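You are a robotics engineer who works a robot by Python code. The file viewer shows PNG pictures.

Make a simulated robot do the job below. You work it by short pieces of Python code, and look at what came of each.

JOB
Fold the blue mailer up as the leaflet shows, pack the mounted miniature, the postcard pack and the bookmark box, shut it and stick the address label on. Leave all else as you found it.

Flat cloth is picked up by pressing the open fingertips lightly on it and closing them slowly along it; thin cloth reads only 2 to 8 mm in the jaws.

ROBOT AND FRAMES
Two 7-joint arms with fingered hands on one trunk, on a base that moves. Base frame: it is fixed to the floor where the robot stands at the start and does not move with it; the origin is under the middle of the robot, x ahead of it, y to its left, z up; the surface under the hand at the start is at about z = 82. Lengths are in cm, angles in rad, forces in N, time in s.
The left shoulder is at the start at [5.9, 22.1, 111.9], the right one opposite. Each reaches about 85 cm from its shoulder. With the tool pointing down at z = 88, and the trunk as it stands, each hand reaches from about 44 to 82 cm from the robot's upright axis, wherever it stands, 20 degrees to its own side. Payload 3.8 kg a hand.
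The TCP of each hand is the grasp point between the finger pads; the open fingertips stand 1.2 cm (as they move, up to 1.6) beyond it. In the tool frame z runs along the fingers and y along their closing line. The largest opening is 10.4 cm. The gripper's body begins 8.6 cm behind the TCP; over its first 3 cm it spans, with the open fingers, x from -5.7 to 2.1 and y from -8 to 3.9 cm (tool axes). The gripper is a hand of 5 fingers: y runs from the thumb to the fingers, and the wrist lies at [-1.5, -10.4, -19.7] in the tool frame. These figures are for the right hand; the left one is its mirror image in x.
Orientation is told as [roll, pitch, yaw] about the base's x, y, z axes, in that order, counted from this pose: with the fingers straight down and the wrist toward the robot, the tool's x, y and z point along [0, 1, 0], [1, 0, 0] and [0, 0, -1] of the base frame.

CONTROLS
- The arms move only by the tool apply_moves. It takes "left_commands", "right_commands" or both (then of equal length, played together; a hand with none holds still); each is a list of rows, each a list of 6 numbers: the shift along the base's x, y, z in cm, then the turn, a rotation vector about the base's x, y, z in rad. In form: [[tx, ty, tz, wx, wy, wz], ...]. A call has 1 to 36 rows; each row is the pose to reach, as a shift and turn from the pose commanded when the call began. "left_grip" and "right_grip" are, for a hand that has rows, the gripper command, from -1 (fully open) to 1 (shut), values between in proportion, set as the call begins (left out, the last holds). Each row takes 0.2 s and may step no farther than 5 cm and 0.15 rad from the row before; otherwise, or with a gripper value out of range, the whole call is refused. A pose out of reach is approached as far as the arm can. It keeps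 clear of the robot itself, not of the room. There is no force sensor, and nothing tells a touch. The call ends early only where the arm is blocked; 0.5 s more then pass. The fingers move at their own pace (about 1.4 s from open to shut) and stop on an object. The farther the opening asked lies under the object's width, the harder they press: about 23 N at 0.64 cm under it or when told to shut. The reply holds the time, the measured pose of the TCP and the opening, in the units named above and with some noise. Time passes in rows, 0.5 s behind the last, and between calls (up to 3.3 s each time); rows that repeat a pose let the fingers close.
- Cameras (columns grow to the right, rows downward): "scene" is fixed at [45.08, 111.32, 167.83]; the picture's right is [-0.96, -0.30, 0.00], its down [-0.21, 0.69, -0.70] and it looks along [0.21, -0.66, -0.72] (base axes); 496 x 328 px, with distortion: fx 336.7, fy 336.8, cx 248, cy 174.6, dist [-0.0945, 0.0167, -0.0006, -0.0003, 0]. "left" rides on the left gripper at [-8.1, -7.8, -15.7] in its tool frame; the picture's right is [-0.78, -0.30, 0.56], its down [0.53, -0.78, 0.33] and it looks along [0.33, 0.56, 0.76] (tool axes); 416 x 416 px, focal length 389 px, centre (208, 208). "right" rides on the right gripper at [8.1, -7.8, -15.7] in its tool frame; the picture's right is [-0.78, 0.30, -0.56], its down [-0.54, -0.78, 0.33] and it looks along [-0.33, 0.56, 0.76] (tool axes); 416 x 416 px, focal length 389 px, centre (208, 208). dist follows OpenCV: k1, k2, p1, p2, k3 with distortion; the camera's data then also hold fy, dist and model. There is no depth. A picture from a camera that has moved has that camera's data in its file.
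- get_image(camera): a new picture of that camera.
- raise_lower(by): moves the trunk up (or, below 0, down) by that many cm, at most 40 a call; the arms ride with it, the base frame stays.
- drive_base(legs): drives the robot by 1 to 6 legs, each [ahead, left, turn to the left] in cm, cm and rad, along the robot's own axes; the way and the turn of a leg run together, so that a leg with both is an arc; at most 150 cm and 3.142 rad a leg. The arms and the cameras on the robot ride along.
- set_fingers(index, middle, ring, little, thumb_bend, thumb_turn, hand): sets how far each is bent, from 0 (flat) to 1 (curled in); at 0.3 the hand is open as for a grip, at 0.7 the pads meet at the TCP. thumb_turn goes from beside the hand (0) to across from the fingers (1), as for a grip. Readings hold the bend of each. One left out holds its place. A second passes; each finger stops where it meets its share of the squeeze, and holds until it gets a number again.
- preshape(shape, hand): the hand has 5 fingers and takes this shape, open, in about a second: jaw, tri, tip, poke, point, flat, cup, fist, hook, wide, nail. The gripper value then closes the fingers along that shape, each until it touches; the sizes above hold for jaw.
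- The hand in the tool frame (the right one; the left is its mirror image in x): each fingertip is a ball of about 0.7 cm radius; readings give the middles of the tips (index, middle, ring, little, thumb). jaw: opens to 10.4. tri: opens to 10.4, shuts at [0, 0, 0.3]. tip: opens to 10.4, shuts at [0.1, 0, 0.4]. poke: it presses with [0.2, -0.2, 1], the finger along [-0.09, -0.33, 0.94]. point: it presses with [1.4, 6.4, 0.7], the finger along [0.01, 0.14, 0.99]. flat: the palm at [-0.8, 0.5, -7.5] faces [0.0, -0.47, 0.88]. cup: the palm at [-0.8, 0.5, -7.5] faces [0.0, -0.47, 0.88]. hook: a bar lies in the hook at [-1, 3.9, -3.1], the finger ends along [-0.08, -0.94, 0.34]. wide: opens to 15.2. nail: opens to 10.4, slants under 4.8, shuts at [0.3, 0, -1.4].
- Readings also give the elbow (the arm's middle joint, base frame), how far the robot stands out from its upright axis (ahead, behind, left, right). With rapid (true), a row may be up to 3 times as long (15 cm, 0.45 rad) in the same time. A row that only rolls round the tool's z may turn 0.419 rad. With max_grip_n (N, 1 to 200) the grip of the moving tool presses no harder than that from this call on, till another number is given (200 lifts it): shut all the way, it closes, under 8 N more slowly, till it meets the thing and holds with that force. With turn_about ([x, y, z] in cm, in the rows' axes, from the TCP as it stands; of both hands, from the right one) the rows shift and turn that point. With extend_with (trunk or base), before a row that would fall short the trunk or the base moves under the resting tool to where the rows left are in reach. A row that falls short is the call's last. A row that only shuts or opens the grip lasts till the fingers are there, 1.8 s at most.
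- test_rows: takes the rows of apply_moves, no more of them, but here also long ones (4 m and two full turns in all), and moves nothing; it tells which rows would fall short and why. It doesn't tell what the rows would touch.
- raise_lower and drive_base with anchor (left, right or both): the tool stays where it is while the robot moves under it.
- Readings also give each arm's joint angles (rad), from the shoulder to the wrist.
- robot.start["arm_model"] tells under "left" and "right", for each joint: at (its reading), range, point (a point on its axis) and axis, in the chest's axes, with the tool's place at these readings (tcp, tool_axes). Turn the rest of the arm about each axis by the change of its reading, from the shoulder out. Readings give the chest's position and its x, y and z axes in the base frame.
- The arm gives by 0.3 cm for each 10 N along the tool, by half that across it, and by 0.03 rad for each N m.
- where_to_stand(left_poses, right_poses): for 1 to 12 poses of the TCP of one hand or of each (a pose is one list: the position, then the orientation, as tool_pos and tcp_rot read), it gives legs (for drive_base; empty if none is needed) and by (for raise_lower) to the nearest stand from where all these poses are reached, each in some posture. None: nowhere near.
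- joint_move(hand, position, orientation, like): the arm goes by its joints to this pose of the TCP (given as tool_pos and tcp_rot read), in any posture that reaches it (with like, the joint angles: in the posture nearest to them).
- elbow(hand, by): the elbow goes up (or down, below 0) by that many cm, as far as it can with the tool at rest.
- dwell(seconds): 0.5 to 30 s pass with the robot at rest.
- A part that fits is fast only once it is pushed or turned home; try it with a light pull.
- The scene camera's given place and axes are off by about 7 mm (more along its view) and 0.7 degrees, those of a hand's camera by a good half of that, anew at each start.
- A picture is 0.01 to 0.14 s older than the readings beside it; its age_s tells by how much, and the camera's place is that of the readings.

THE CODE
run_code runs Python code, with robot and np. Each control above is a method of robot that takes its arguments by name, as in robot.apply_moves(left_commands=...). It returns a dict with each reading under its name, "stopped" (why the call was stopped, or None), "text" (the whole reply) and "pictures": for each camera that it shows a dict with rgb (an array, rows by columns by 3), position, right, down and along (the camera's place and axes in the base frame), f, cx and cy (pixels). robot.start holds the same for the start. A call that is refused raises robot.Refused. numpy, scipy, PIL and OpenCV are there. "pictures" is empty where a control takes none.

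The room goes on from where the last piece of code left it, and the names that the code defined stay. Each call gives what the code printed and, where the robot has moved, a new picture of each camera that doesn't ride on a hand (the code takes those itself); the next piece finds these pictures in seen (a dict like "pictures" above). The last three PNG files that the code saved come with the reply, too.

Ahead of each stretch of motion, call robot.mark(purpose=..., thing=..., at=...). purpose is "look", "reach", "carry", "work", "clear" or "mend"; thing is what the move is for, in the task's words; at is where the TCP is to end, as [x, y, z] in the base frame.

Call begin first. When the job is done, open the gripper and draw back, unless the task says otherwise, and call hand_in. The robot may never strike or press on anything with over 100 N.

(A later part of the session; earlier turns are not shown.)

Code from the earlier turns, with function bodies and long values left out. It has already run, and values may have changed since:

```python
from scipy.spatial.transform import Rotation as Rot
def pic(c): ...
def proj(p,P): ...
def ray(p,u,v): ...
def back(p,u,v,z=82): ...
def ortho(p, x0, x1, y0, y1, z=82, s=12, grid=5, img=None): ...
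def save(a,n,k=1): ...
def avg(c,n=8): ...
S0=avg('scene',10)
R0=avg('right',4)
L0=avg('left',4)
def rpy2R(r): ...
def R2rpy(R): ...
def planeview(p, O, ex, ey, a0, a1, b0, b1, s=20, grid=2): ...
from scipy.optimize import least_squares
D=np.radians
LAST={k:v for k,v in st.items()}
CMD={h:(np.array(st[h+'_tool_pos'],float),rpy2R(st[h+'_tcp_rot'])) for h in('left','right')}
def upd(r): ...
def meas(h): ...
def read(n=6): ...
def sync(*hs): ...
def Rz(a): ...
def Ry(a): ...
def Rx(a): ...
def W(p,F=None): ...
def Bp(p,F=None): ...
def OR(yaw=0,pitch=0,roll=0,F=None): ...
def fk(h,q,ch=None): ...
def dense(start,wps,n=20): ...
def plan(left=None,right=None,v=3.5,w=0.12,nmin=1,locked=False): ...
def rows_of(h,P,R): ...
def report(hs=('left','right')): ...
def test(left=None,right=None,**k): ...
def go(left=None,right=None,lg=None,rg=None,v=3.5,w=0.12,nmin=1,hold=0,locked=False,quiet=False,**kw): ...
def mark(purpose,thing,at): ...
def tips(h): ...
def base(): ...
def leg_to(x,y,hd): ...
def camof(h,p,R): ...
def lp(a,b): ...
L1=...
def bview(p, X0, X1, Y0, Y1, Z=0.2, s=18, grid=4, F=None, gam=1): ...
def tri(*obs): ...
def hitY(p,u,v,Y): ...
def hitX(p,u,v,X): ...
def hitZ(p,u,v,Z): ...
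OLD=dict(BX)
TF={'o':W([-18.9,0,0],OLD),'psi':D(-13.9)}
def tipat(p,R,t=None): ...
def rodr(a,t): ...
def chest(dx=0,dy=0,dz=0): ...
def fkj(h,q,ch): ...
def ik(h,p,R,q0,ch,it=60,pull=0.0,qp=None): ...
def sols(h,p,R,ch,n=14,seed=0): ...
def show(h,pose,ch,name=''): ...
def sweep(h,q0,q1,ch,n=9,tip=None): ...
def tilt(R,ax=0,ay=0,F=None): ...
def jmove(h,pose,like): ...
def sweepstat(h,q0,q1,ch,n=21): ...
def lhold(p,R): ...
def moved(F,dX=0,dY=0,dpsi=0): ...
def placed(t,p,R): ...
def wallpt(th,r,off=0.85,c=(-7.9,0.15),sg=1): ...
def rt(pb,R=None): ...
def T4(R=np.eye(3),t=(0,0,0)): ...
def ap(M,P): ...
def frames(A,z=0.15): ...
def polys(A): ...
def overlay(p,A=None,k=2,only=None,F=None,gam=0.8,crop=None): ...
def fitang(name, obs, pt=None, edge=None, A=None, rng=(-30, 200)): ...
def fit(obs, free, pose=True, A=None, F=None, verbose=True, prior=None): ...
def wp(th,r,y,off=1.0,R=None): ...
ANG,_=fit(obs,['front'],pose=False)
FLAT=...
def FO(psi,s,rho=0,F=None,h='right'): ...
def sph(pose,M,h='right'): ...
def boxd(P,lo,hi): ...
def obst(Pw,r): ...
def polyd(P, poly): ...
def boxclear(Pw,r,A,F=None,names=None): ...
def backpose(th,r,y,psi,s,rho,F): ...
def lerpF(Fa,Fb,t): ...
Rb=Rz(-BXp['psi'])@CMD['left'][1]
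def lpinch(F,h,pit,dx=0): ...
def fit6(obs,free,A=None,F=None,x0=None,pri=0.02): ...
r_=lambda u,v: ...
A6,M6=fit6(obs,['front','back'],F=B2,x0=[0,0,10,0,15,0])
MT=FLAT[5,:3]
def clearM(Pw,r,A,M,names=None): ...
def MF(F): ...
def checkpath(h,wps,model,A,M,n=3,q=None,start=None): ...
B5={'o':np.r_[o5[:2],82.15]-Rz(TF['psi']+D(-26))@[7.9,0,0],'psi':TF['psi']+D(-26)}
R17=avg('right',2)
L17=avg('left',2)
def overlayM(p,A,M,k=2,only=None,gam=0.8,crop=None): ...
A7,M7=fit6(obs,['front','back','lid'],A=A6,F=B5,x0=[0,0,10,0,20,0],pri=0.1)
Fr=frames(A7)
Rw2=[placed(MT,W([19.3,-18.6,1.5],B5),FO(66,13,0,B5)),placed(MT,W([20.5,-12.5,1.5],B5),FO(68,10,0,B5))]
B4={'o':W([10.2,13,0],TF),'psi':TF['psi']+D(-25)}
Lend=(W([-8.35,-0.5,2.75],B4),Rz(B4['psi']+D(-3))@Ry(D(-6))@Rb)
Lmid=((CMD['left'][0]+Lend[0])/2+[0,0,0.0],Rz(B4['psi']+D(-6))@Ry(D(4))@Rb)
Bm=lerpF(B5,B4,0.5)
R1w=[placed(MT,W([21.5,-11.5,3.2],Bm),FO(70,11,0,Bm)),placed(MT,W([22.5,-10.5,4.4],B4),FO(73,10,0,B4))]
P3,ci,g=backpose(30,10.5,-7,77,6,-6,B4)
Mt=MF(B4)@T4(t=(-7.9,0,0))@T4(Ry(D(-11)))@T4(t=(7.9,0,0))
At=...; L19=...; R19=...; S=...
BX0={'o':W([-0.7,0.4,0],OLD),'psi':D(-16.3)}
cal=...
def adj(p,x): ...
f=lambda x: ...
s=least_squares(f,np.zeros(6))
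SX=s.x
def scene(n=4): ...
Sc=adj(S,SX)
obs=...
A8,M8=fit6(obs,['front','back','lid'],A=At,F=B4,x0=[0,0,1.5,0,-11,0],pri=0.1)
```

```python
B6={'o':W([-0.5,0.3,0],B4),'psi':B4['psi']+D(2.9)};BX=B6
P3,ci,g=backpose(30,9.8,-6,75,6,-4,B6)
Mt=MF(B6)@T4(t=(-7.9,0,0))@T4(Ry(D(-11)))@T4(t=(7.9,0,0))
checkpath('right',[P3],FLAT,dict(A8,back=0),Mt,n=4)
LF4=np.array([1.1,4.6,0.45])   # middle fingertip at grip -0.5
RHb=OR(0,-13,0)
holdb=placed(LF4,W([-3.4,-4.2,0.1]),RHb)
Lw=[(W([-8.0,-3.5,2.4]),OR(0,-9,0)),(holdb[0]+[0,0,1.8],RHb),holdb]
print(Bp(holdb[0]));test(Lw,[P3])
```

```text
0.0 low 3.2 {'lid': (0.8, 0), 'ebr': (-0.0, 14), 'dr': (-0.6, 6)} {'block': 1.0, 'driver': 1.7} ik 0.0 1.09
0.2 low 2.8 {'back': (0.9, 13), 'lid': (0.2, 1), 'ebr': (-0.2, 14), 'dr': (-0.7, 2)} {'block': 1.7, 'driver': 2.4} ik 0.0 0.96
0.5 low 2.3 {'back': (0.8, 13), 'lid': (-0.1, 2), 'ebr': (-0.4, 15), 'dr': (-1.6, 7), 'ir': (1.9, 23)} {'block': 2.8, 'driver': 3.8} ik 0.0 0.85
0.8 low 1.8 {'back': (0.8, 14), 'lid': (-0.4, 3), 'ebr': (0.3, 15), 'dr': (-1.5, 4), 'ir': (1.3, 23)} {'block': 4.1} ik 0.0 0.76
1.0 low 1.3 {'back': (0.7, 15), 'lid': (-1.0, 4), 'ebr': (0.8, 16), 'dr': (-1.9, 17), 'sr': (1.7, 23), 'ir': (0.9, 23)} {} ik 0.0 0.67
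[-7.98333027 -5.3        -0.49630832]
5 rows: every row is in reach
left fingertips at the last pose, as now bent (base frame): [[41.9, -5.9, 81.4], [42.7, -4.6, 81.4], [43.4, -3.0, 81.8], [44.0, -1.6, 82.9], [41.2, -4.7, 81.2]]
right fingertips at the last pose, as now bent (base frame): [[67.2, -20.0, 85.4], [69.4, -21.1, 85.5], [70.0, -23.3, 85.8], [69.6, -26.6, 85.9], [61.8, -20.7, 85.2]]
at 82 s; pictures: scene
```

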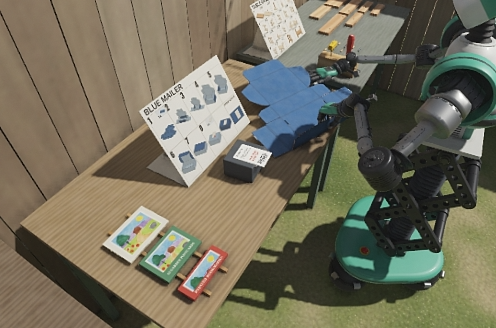

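```python
P3=(P3[0]+[0,0,0.7],P3[1])
mark('reach','back wall of the mailer',P3[0])
go(None,[P3],v=1.8,quiet=True)
mark('reach','base panel of the mailer',holdb[0])
go([CMD['left']],lg=-0.5,quiet=True)
go(Lw,v=1.3)
print(LAST['left_fingertips'],tips('left'))
R20=avg('right',2);L20=avg('left',2);S=scene()
ANG.update(front=90,back=30)
save(np.hstack([overlay(L20),overlay(R20)]),'lr.png')
save(overlay(S,k=6,crop=(200,30,400,180)),'s.png')
```

```text
t 87.8 rows 7
 left: box [-7.89 -5.05  0.32] err [0.1  0.25 0.82] rot [-1.1 -1.4  0.2] grip 7.69 bend [0.4, 0.4, 0.4, 0.4, 0.4, 0.99] q [0.5, 0.77, -1.2, 2.21, -0.11, -1.06, 1.07] elbow [-45.  20.  18.]
 right: box [21.07 -9.61 -2.82] err [-0.25  0.04 -0.04] rot [-0.1 -0.2  0.3] grip 0.0 bend [0.0, 0.0, 0.0, 0.0, 0.7, 0.0] q [0.74, 0.43, -0.67, 0.92, 1.92, -0.69, -1.51] elbow [-10. -44.  19.]
[[-0.52, 4.6, 0.36], [1.2, 4.75, 0.25], [2.69, 4.67, 0.05], [4.21, 4.68, -1.44], [0.06, -4.62, 0.21]] [[ -3.35  -5.55   1.15]
 [ -3.23  -3.83   1.29]
 [ -3.37  -2.34   1.46]
 [ -3.74  -0.82   2.9 ]
 [-12.3   -5.    -1.06]]
at 88 s; pictures: scene, lr.png, s.png
```

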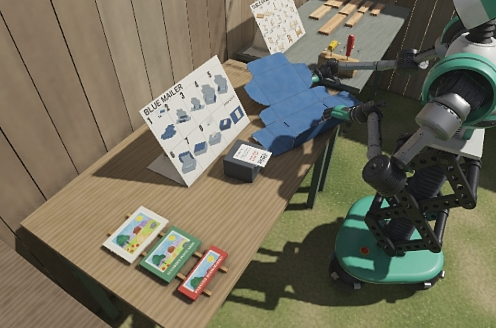

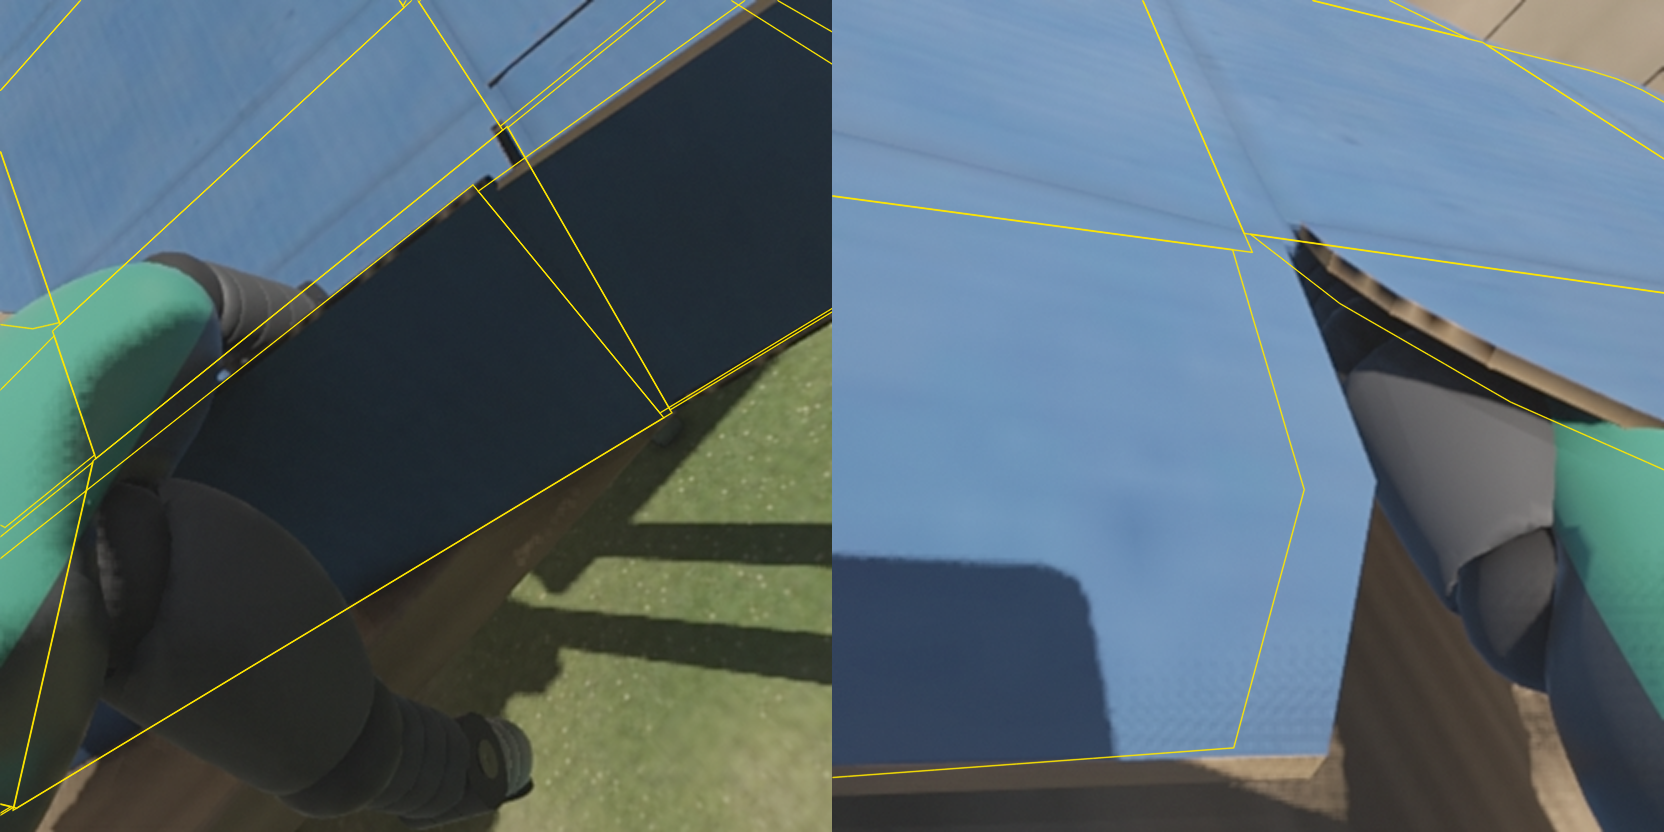

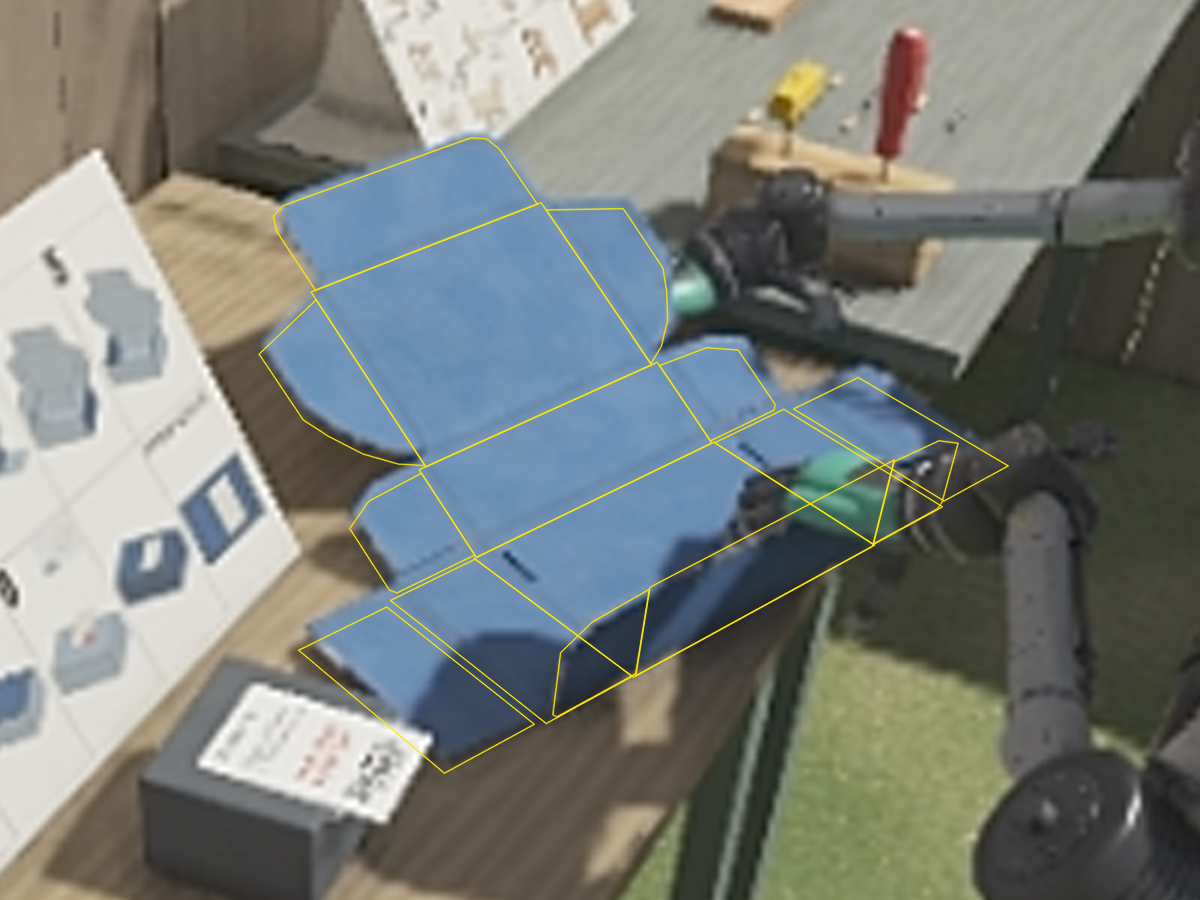

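```python
obs=[(L20,245,43,'base',[7.85,-11.9,.13]),(L20,245,89,'front',[-7.3,-11.7,0]),(L20,249,62,'base',[5.5,-11.35,.13]),(L20,200,283,'front',[0,-10,-.13],[0,10,-.13]),(L20,380,178,'front',[0,-10,-.13],[0,10,-.13]),
(R20,*r_(1295,230),'lid',[0,-11.1,0.13]),(R20,*r_(1378,482),'ebr',[6.9,-4.9,0.13]),(R20,*r_(1328,753),'ebr',[5.7,-7.4,0.13])]
obs+=[(S,200+u/6,30+v/6,n,p) for u,v,n,p in[(306,630,'base',[7.4,27.65,0]),(446,768,'base',[-7.4,27.65,0]),(263,340,'dl',[12.4,6.5,0]),(277,205,'tuck',[6.5,10.2,0]),(490,133,'tuck',[6.5,-10.2,0]),(862,368,'base',[7.4,-27.65,0]),(520,567,'base',[3.95,11.35,0]),(752,453,'base',[3.95,-11.35,0])]]
A9,M9=fit6(obs,['front','back','lid','ebr'],x0=[0,0,0.5,0,-4,0],pri=0.05)
print(Bp(ap(M9,[[-7.9,-10,0],[-7.9,10,0]])[0]).round(1),Bp(ap(M9,[-7.9,10,0])).round(1))
```

```text
xyz rpy [-0.1 -0.3  1.3  1.5 -3.7 -0.5] {'front': np.float64(87.5), 'back': np.float64(17.9), 'lid': np.float64(6.0), 'ebr': np.float64(0.6)} [ 0.5  1.4 -0.7  0.3 -1.8  2.5 -0.3  0.8 -2.7 -3.2 -1.6  2.3  2.7  0.2
 -0.7 -2.   0.1 -2.5 -0.5 -0.6 -0.3 -0.1 -0.4  0.4  0.7 -0.3  0.6 -1.
  0.4  0.3]
[ -8.1 -10.2   0.5] [-7.9  9.8  1. ]
at 88 s; pictures: none, as the robot has not moved
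```

```python
BX={'o':W([-0.1,-0.3,0]),'psi':BX['psi']+D(-0.5)}
BP=[(48,9.8,-5.5,80,4,-10),(66,9.6,-5.5,87,5,-6),(85,9.4,-5.5,92,8,0)]
Rw=[backpose(*b,BX)[0] for b in BP]
ths=[33]+[b[0] for b in BP]
checkpath('right',Rw,FLAT,lambda s:dict(ANG,back=np.interp(s,range(4),ths)),MF(BX),n=2)
Lw=[(CMD['left'][0]+[0,0,-0.4],CMD['left'][1])]
if test(Lw,Rw):
    mark('work','back wall of the mailer',Rw[-1][0])
    go(Lw,Rw,v=1.6,w=0.08)
    print(tips('left')[:3],tips('right'))
    R21=avg('right',2);L21=avg('left',2);S=scene()
    ANG.update(front=88,back=82)
    save(np.hstack([overlay(L21),overlay(R21)]),'lr.png')
    save(overlay(S,k=6,crop=(200,10,400,170)),'s.png')
```

```text
0.0 low 2.0 {'back': (1.2, 15), 'lid': (0.1, 4), 'ebr': (1.4, 15), 'dr': (-1.0, 18)} {} ik 0.0 0.77
0.5 low 3.5 {'back': (1.1, 15), 'lid': (-0.1, 15), 'ebr': (1.3, 15), 'dr': (-1.0, 18)} {} ik 0.0 0.76
1.0 low 4.6 {'back': (0.9, 15), 'lid': (-0.3, 15), 'ebr': (1.1, 15), 'dr': (-0.8, 18)} {} ik 0.0 0.75
1.5 low 5.8 {'back': (1.1, 15), 'lid': (-0.2, 15), 'ebr': (1.3, 15), 'dr': (-0.2, 15)} {} ik 0.0 0.74
2.0 low 6.6 {'back': (1.0, 15), 'lid': (-0.1, 15), 'ebr': (1.3, 15), 'dr': (-0.1, 15)} {} ik 0.0 0.74
2.5 low 7.3 {'back': (1.1, 15), 'lid': (0.0, 13), 'ebr': (1.4, 15), 'dr': (0.1, 15)} {} ik 0.0 0.76
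3.0 low 7.8 {'back': (1.1, 14), 'lid': (-0.0, 13), 'ebr': (1.4, 15), 'dr': (0.3, 15)} {} ik 0.0 0.77
5 rows: every row is in reach
left fingertips at the last pose, as now bent (base frame): [[45.0, -8.2, 81.9], [46.1, -6.8, 82.1], [46.9, -5.6, 82.3], [47.6, -4.1, 83.6], [38.0, -2.4, 79.9]]
right fingertips at the last pose, as now bent (base frame): [[60.4, -13.8, 91.4], [63.0, -14.2, 91.4], [64.1, -16.2, 91.4], [64.7, -19.5, 91.5], [55.5, -15.9, 91.5]]
t 89.9 rows 8
 left: box [-7.73 -4.75 -0.02] err [0.11 0.31 0.88] rot [-1.2 -1.7  0.3] grip 7.68 bend [0.4, 0.4, 0.4, 0.4, 0.4, 0.99] q [0.49, 0.77, -1.2, 2.2, -0.12, -1.06, 1.08] elbow [-46.  20.  18.]
 right: box [13.84 -8.05  2.54] err [-0.11  0.12 -0.06] rot [ 0.  0. -0.] grip 0.0 bend [0.0, 0.0, 0.0, 0.0, 0.32, 0.0] q [0.74, 0.55, -0.74, 1.2, 1.88, -0.9, -1.3] elbow [ -9. -47.  19.]
[[-3.19 -5.21  0.83]
 [-3.16 -3.65  0.88]
 [-3.24 -2.    1.15]] [[12.44 -0.78  9.28]
 [14.61  0.44  9.21]
 [16.8  -0.52  9.25]
 [19.15 -2.87  9.31]
 [ 9.8  -5.34  9.51]]
at 90 s; pictures: scene, lr.png, s.png
```

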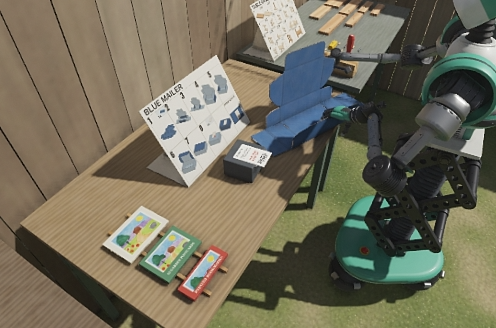

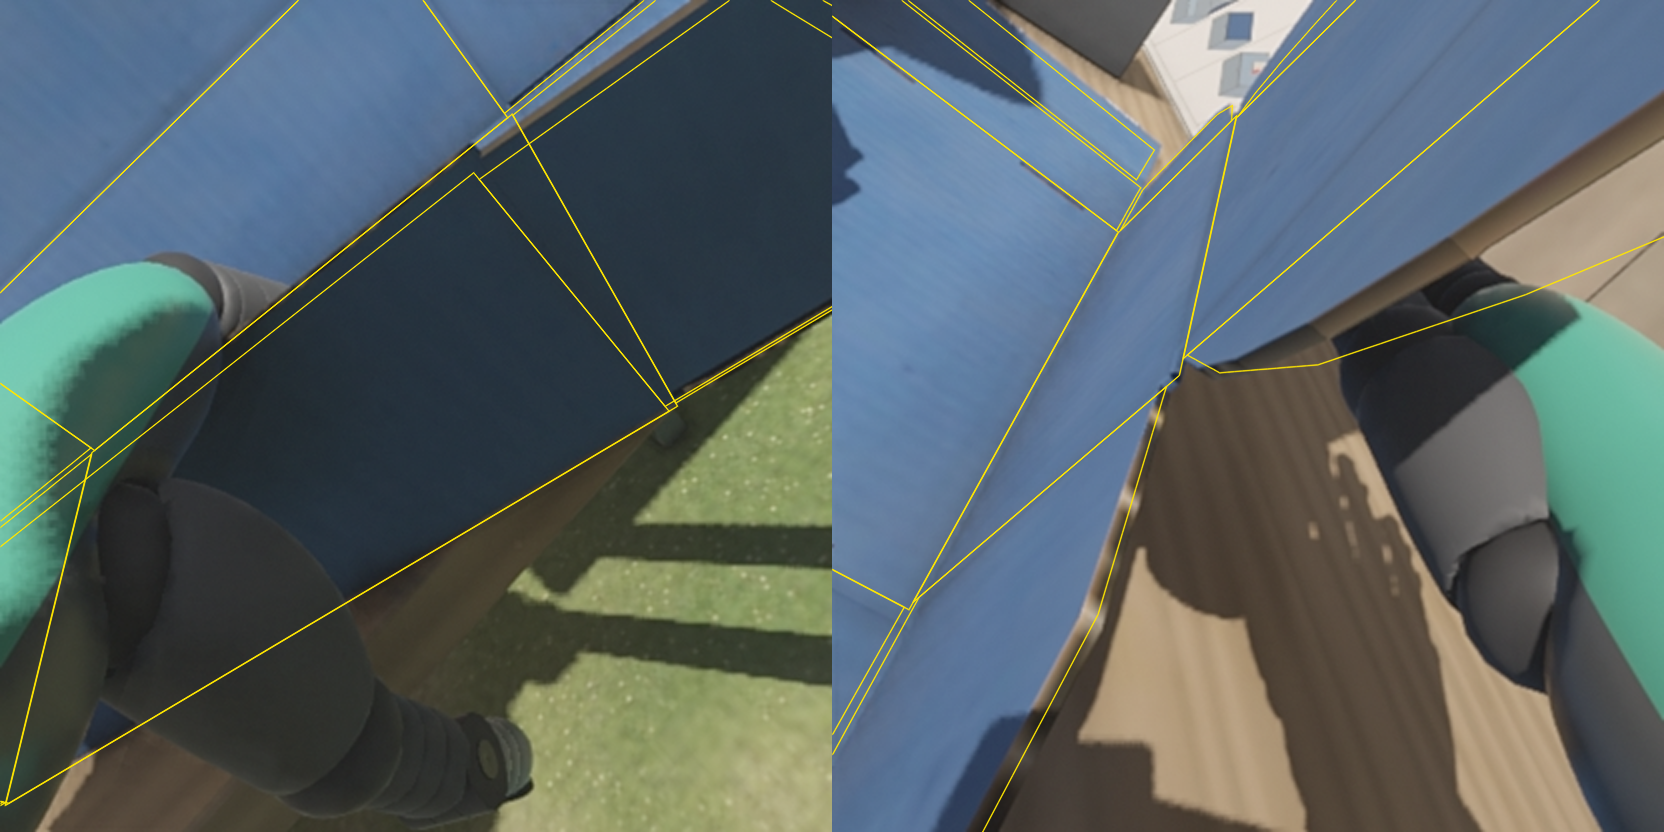

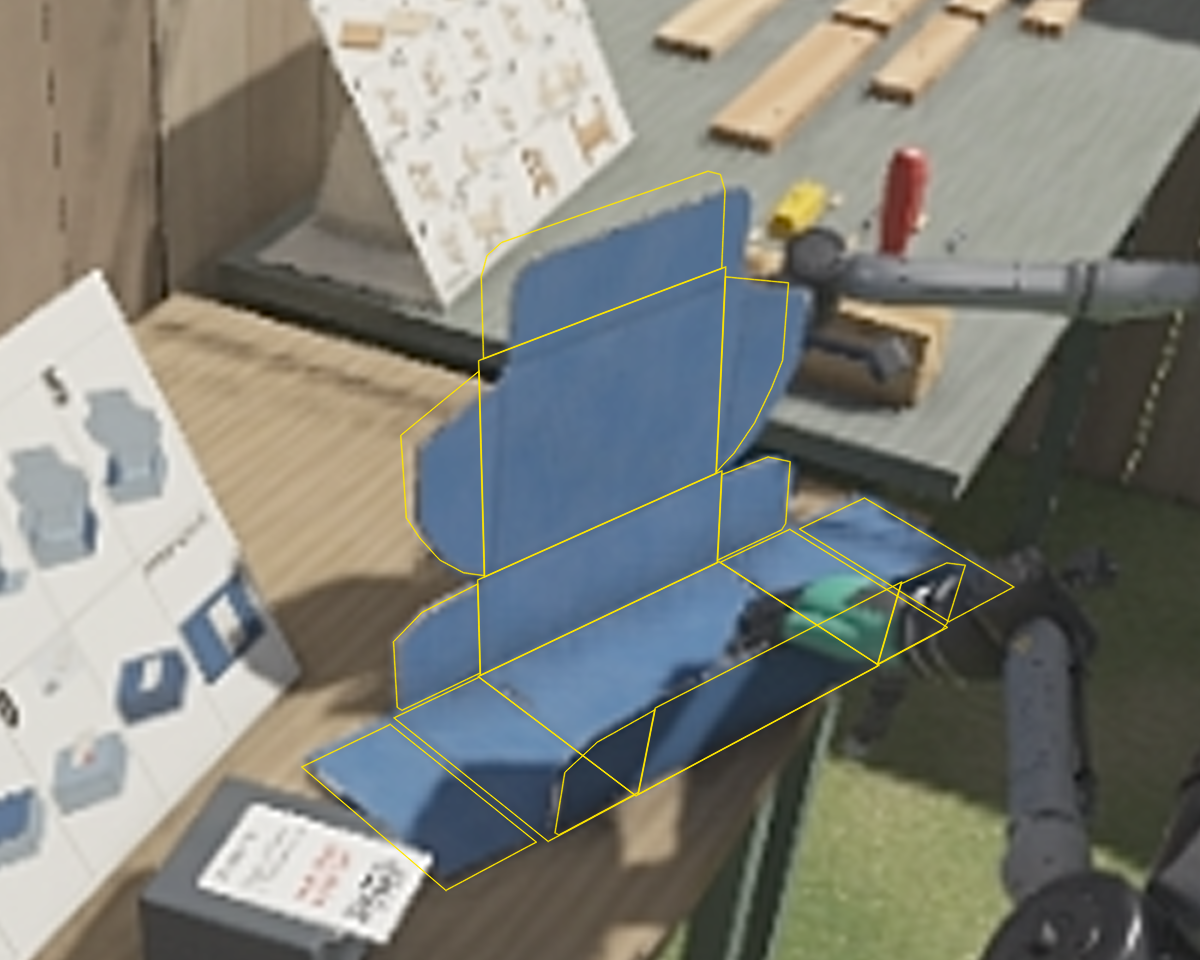

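```python
BP=[(103,8.9,-5.5,92,10,0),(120,8.5,-5.5,89,13,0),(135,8.3,-5.5,87,16,0)]
Rw=[backpose(*b,BX)[0] for b in BP]
ths=[85]+[b[0] for b in BP]
checkpath('right',Rw,FLAT,lambda s:dict(ANG,back=np.interp(s,range(4),ths)),MF(BX),n=1)
if test(None,Rw):
    mark('work','back wall of the mailer',Rw[-1][0])
    go(None,Rw,v=1.5,w=0.08)
    print(tips('left')[:3],tips('right')[4])
    R22=avg('right',2);L22=avg('left',2);S=scene()
    ANG.update(front=92,back=131,lid=5)
    save(np.hstack([overlay(L22),overlay(R22)]),'lr.png')
    save(overlay(S,k=6,crop=(200,10,400,170)),'s.png')
```

```text
0.0 low 7.8 {'back': (1.1, 14), 'lid': (-0.0, 13), 'ebr': (1.4, 15), 'dr': (0.3, 15)} {} ik 0.0 0.9
1.0 low 7.6 {'back': (0.7, 14), 'lid': (0.0, 13), 'ebr': (0.9, 15), 'dr': (0.3, 15)} {} ik 0.0 0.93
2.0 low 6.6 {'back': (0.4, 15), 'lid': (0.0, 13), 'ebr': (0.6, 15), 'dr': (0.2, 15)} {} ik 0.0 0.98
3.0 low 5.0 {'back': (0.3, 13), 'lid': (0.0, 13), 'ebr': (0.6, 15), 'dr': (0.2, 15)} {} ik 0.0 0.9
4 rows: every row is in reach
right fingertips at the last pose, as now bent (base frame): [[54.9, -10.2, 88.1], [57.5, -10.7, 87.9], [58.4, -12.9, 88.0], [58.7, -16.2, 88.4], [50.1, -11.8, 89.0]]
t 91.8 rows 7
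 left: box [-7.82 -4.78  0.17] err [0.02 0.29 1.07] rot [-1.2 -1.8  0.3] grip 7.7 bend [0.4, 0.4, 0.4, 0.4, 0.4, 0.99] q [0.49, 0.77, -1.2, 2.2, -0.13, -1.06, 1.08] elbow [-46.  20.  18.]
 right: box [ 6.58 -9.44  0.42] err [-0.1   0.    0.07] rot [ 0.3  0.1 -0.5] grip 0.0 bend [0.0, 0.0, 0.0, 0.0, 0.71, 0.0] q [0.65, 0.76, -0.9, 1.61, 1.58, -0.65, -0.84] elbow [-11. -53.  20.]
[[-3.28 -5.24  1.03]
 [-3.25 -3.6   0.99]
 [-3.34 -2.03  1.35]] [ 2.65 -5.59  6.87]
at 92 s; pictures: scene, lr.png, s.png
```

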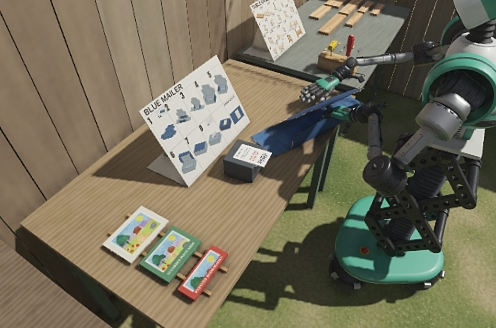

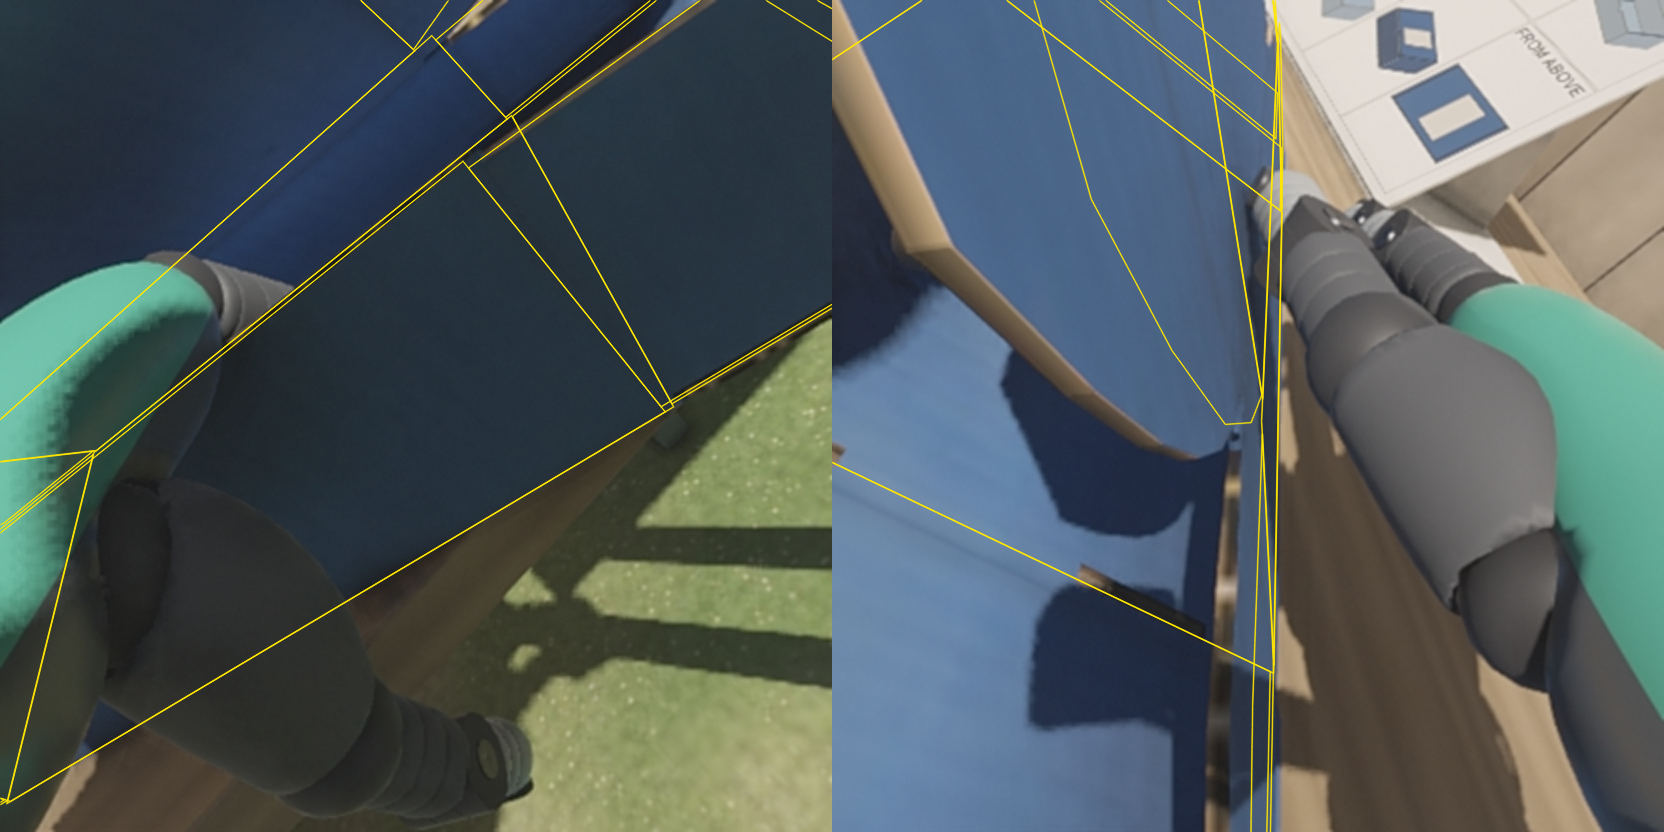

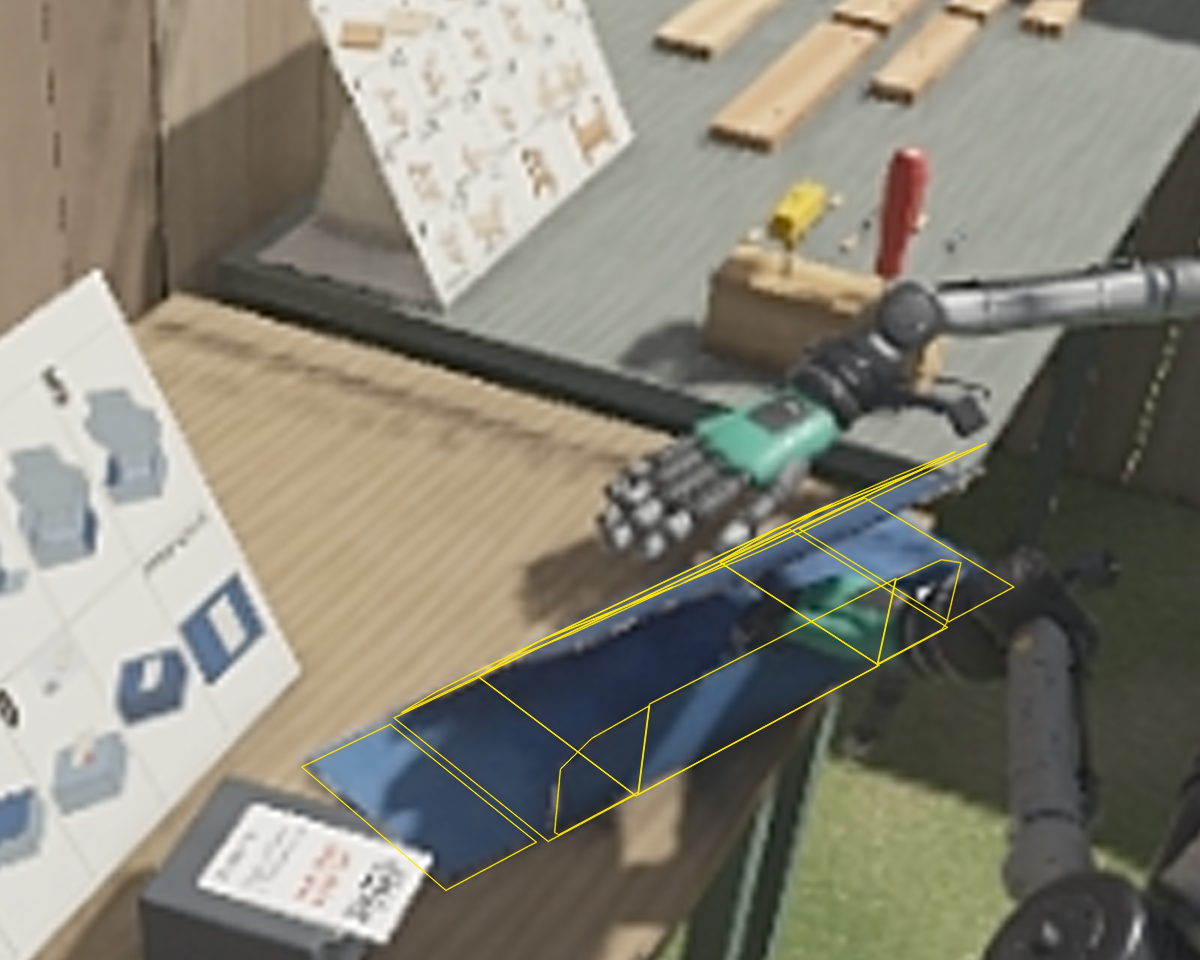

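```python
B7={'o':W([5.0,11,0],TF),'psi':TF['psi']}
IT=FLAT[0,:3]
Rw=[backpose(110,8.8,-5.5,91,11,0,BX)[0],backpose(86,9.4,-6,90,12,0,BX)[0],backpose(72,10.5,-7,88,24,0,BX)[0],placed(IT,W([12.5,-20,8],B7),FO(75,50,0,B7))]
ths=[133,110,86,84,84]
checkpath('right',Rw,FLAT,lambda s:dict(ANG,back=np.interp(s,range(5),ths),lid=0),MF(BX),n=2)
Pw,rr=sph(Rw[-1],FLAT);print([clearM(Pw,rr,dict(ANG,back=86,lid=0),MF(lerpF(BX,B7,t))) for t in(0,.5,1)])
test(None,Rw)
```

```text
0.0 low 5.0 {'back': (0.1, 13), 'lid': (-0.3, 13), 'ebr': (0.4, 15), 'dr': (-0.1, 15)} {} ik 0.0 0.91
0.5 low 6.4 {'back': (0.4, 15), 'lid': (-0.1, 13), 'ebr': (0.6, 15), 'dr': (0.1, 15)} {} ik 0.0 0.99
1.0 low 7.4 {'back': (0.6, 15), 'lid': (-0.0, 13), 'ebr': (0.8, 15), 'dr': (0.3, 15)} {} ik 0.0 0.99
1.5 low 7.8 {'back': (0.8, 14), 'lid': (0.1, 13), 'ebr': (1.1, 15), 'dr': (0.3, 15)} {} ik 0.0 0.93
2.0 low 8.1 {'back': (1.2, 13), 'lid': (-0.0, 14), 'ebr': (1.5, 15), 'dr': (0.1, 15)} {} ik 0.0 0.9
2.5 low 7.7 {'back': (2.2, 13), 'lid': (1.2, 14), 'dr': (1.2, 15)} {} ik 0.0 0.92
3.0 low 7.3 {'lid': (2.3, 14), 'dr': (2.2, 15)} {} ik 0.0 0.93
3.5 low 7.0 {} {} ik 0.0 0.72
4.0 low 6.6 {} {} ik 0.0 0.57
[{}, {}, {}]
10 rows: every row is in reach
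right fingertips at the last pose, as now bent (base frame): [[53.2, -29.1, 90.3], [55.6, -29.5, 89.4], [57.1, -31.1, 90.1], [58.3, -33.8, 91.8], [49.0, -30.5, 93.5]]
at 92 s; pictures: scene
```

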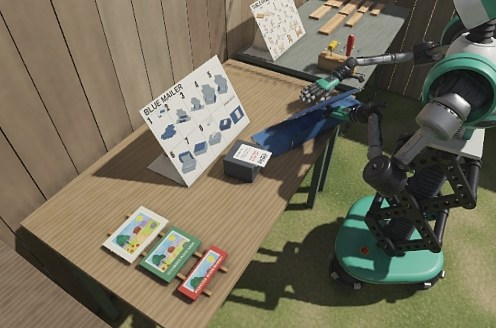

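```python
mark('clear','back wall of the mailer',Rw[-1][0])
go(None,Rw,v=2.5,w=0.1)
R23=avg('right',2);L23=avg('left',2);S=scene()
ANG.update(front=92,back=87,lid=0)
save(np.hstack([overlay(L23),overlay(R23)]),'lr.png')
save(overlay(S,k=6,crop=(200,10,400,170)),'s.png')
```

```text
t 95.5 rows 13
 left: box [-7.69 -4.8   0.02] err [0.15 0.27 0.92] rot [-1.2 -1.7  0.2] grip 7.68 bend [0.4, 0.4, 0.4, 0.4, 0.4, 0.99] q [0.49, 0.77, -1.2, 2.2, -0.13, -1.06, 1.08] elbow [-46.  20.  18.]
 right: box [ 18.31 -26.98   7.89] err [ 0.04  0.17 -0.14] rot [-0.  -0.2  0.1] grip 0.0 bend [0.0, 0.0, 0.0, 0.0, 0.32, 0.0] q [1.11, 0.84, -1.0, 1.3, 1.52, -1.38, -0.98] elbow [ -5. -53.  29.]
at 96 s; pictures: scene, lr.png, s.png
```

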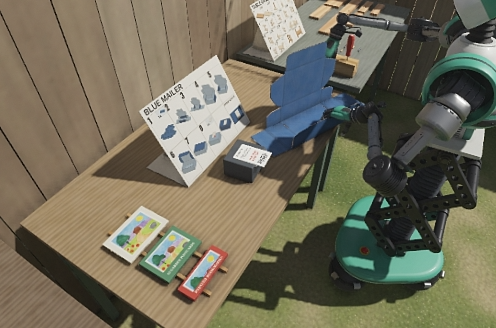

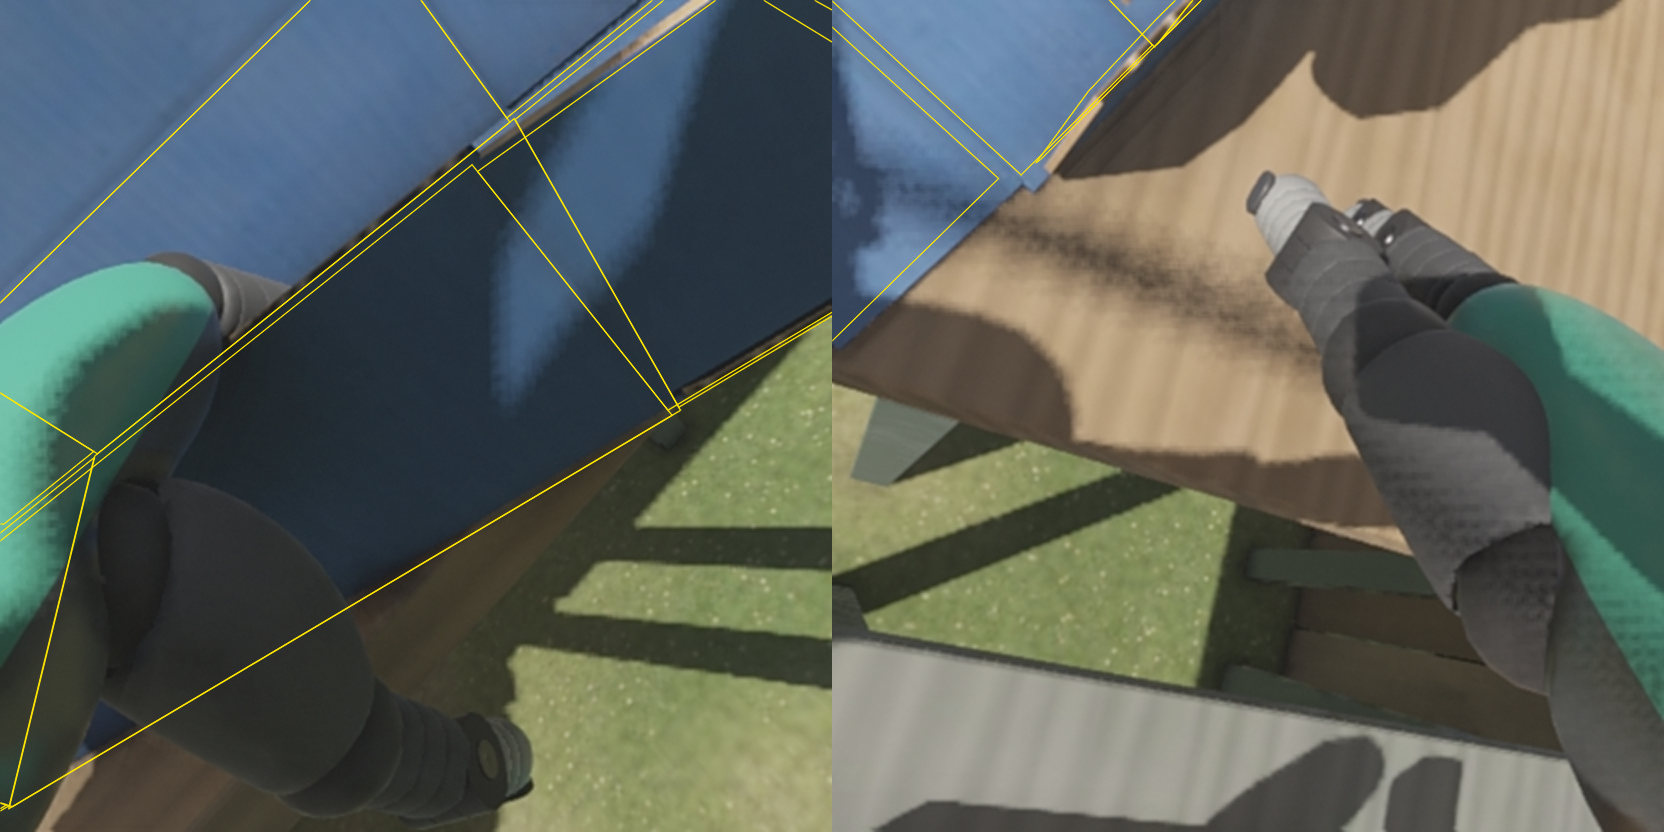

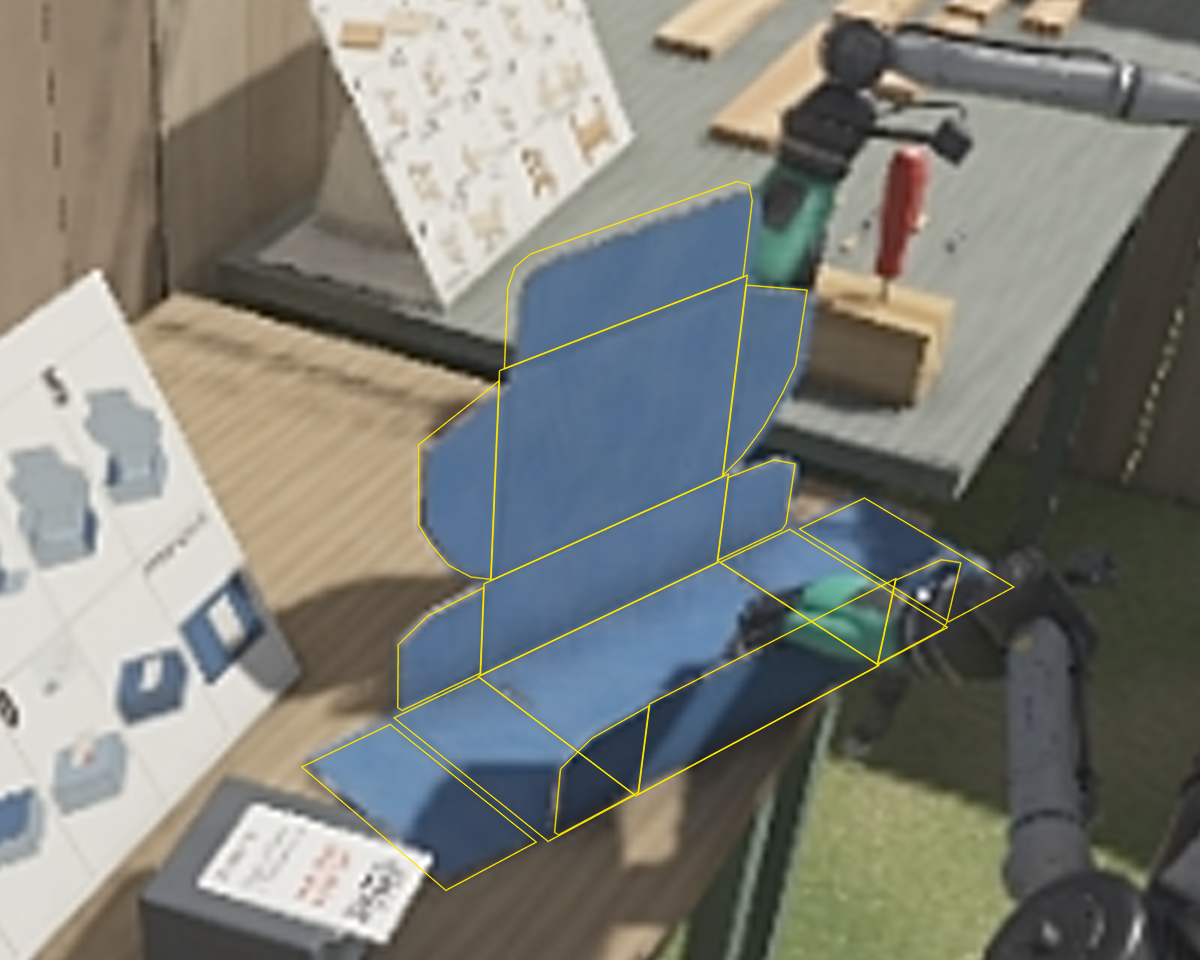

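```python
ANG.update(front=93,back=88,lid=1)
pin=(W([-7.75,-3,2.7]),OR(-1.5,0))
Lw=[(CMD['left'][0]+[0,0,2.2],OR(0,-8)),pin]
Lw2=[(W([-7.75,-3,2.9],lerpF(BX,B7,.5)),OR(-1,0,F=lerpF(BX,B7,.5))),(W([-7.75,-3,2.75],B7),OR(0.3,0,F=B7))]
if test(Lw+Lw2):
    mark('reach','front wall of the mailer',pin[0])
    go(Lw,v=2,quiet=True)
    go([pin],lg=1,quiet=True)
    mark('carry','blue mailer',Lw2[-1][0])
    go(Lw2,v=1.8,w=0.07)
    BX=B7
    R24=avg('right',2);L24=avg('left',2);S=scene()
    save(np.hstack([overlay(L24),overlay(R24)]),'lr.png')
    save(overlay(S,k=6,crop=(200,10,400,170)),'s.png')
```

```text
7 rows: every row is in reach
left fingertips at the last pose, as now bent (base frame): [[42.0, -9.4, 84.5], [42.4, -7.8, 84.5], [42.8, -6.2, 84.9], [43.2, -4.7, 86.3], [33.1, -6.6, 84.6]]
t 102.9 rows 8
 left: box [-9.52 -9.45  2.78] err [-0.07  0.16  0.03] rot [0.  0.1 0.1] grip 0.0 bend [0.7, 0.71, 0.72, 0.72, 0.69, 1.0] q [0.6, 0.44, -1.23, 2.17, 0.02, -1.72, 1.27] elbow [-38.  14.  15.]
 right: box [ 18.32 -27.04   7.89] err [ 0.06  0.11 -0.14] rot [ 0.  -0.1  0.1] grip 0.0 bend [0.0, 0.0, 0.0, 0.0, 0.32, 0.0] q [1.11, 0.84, -1.0, 1.31, 1.52, -1.38, -0.98] elbow [ -5. -53.  29.]
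at 103 s; pictures: scene, lr.png, s.png
```

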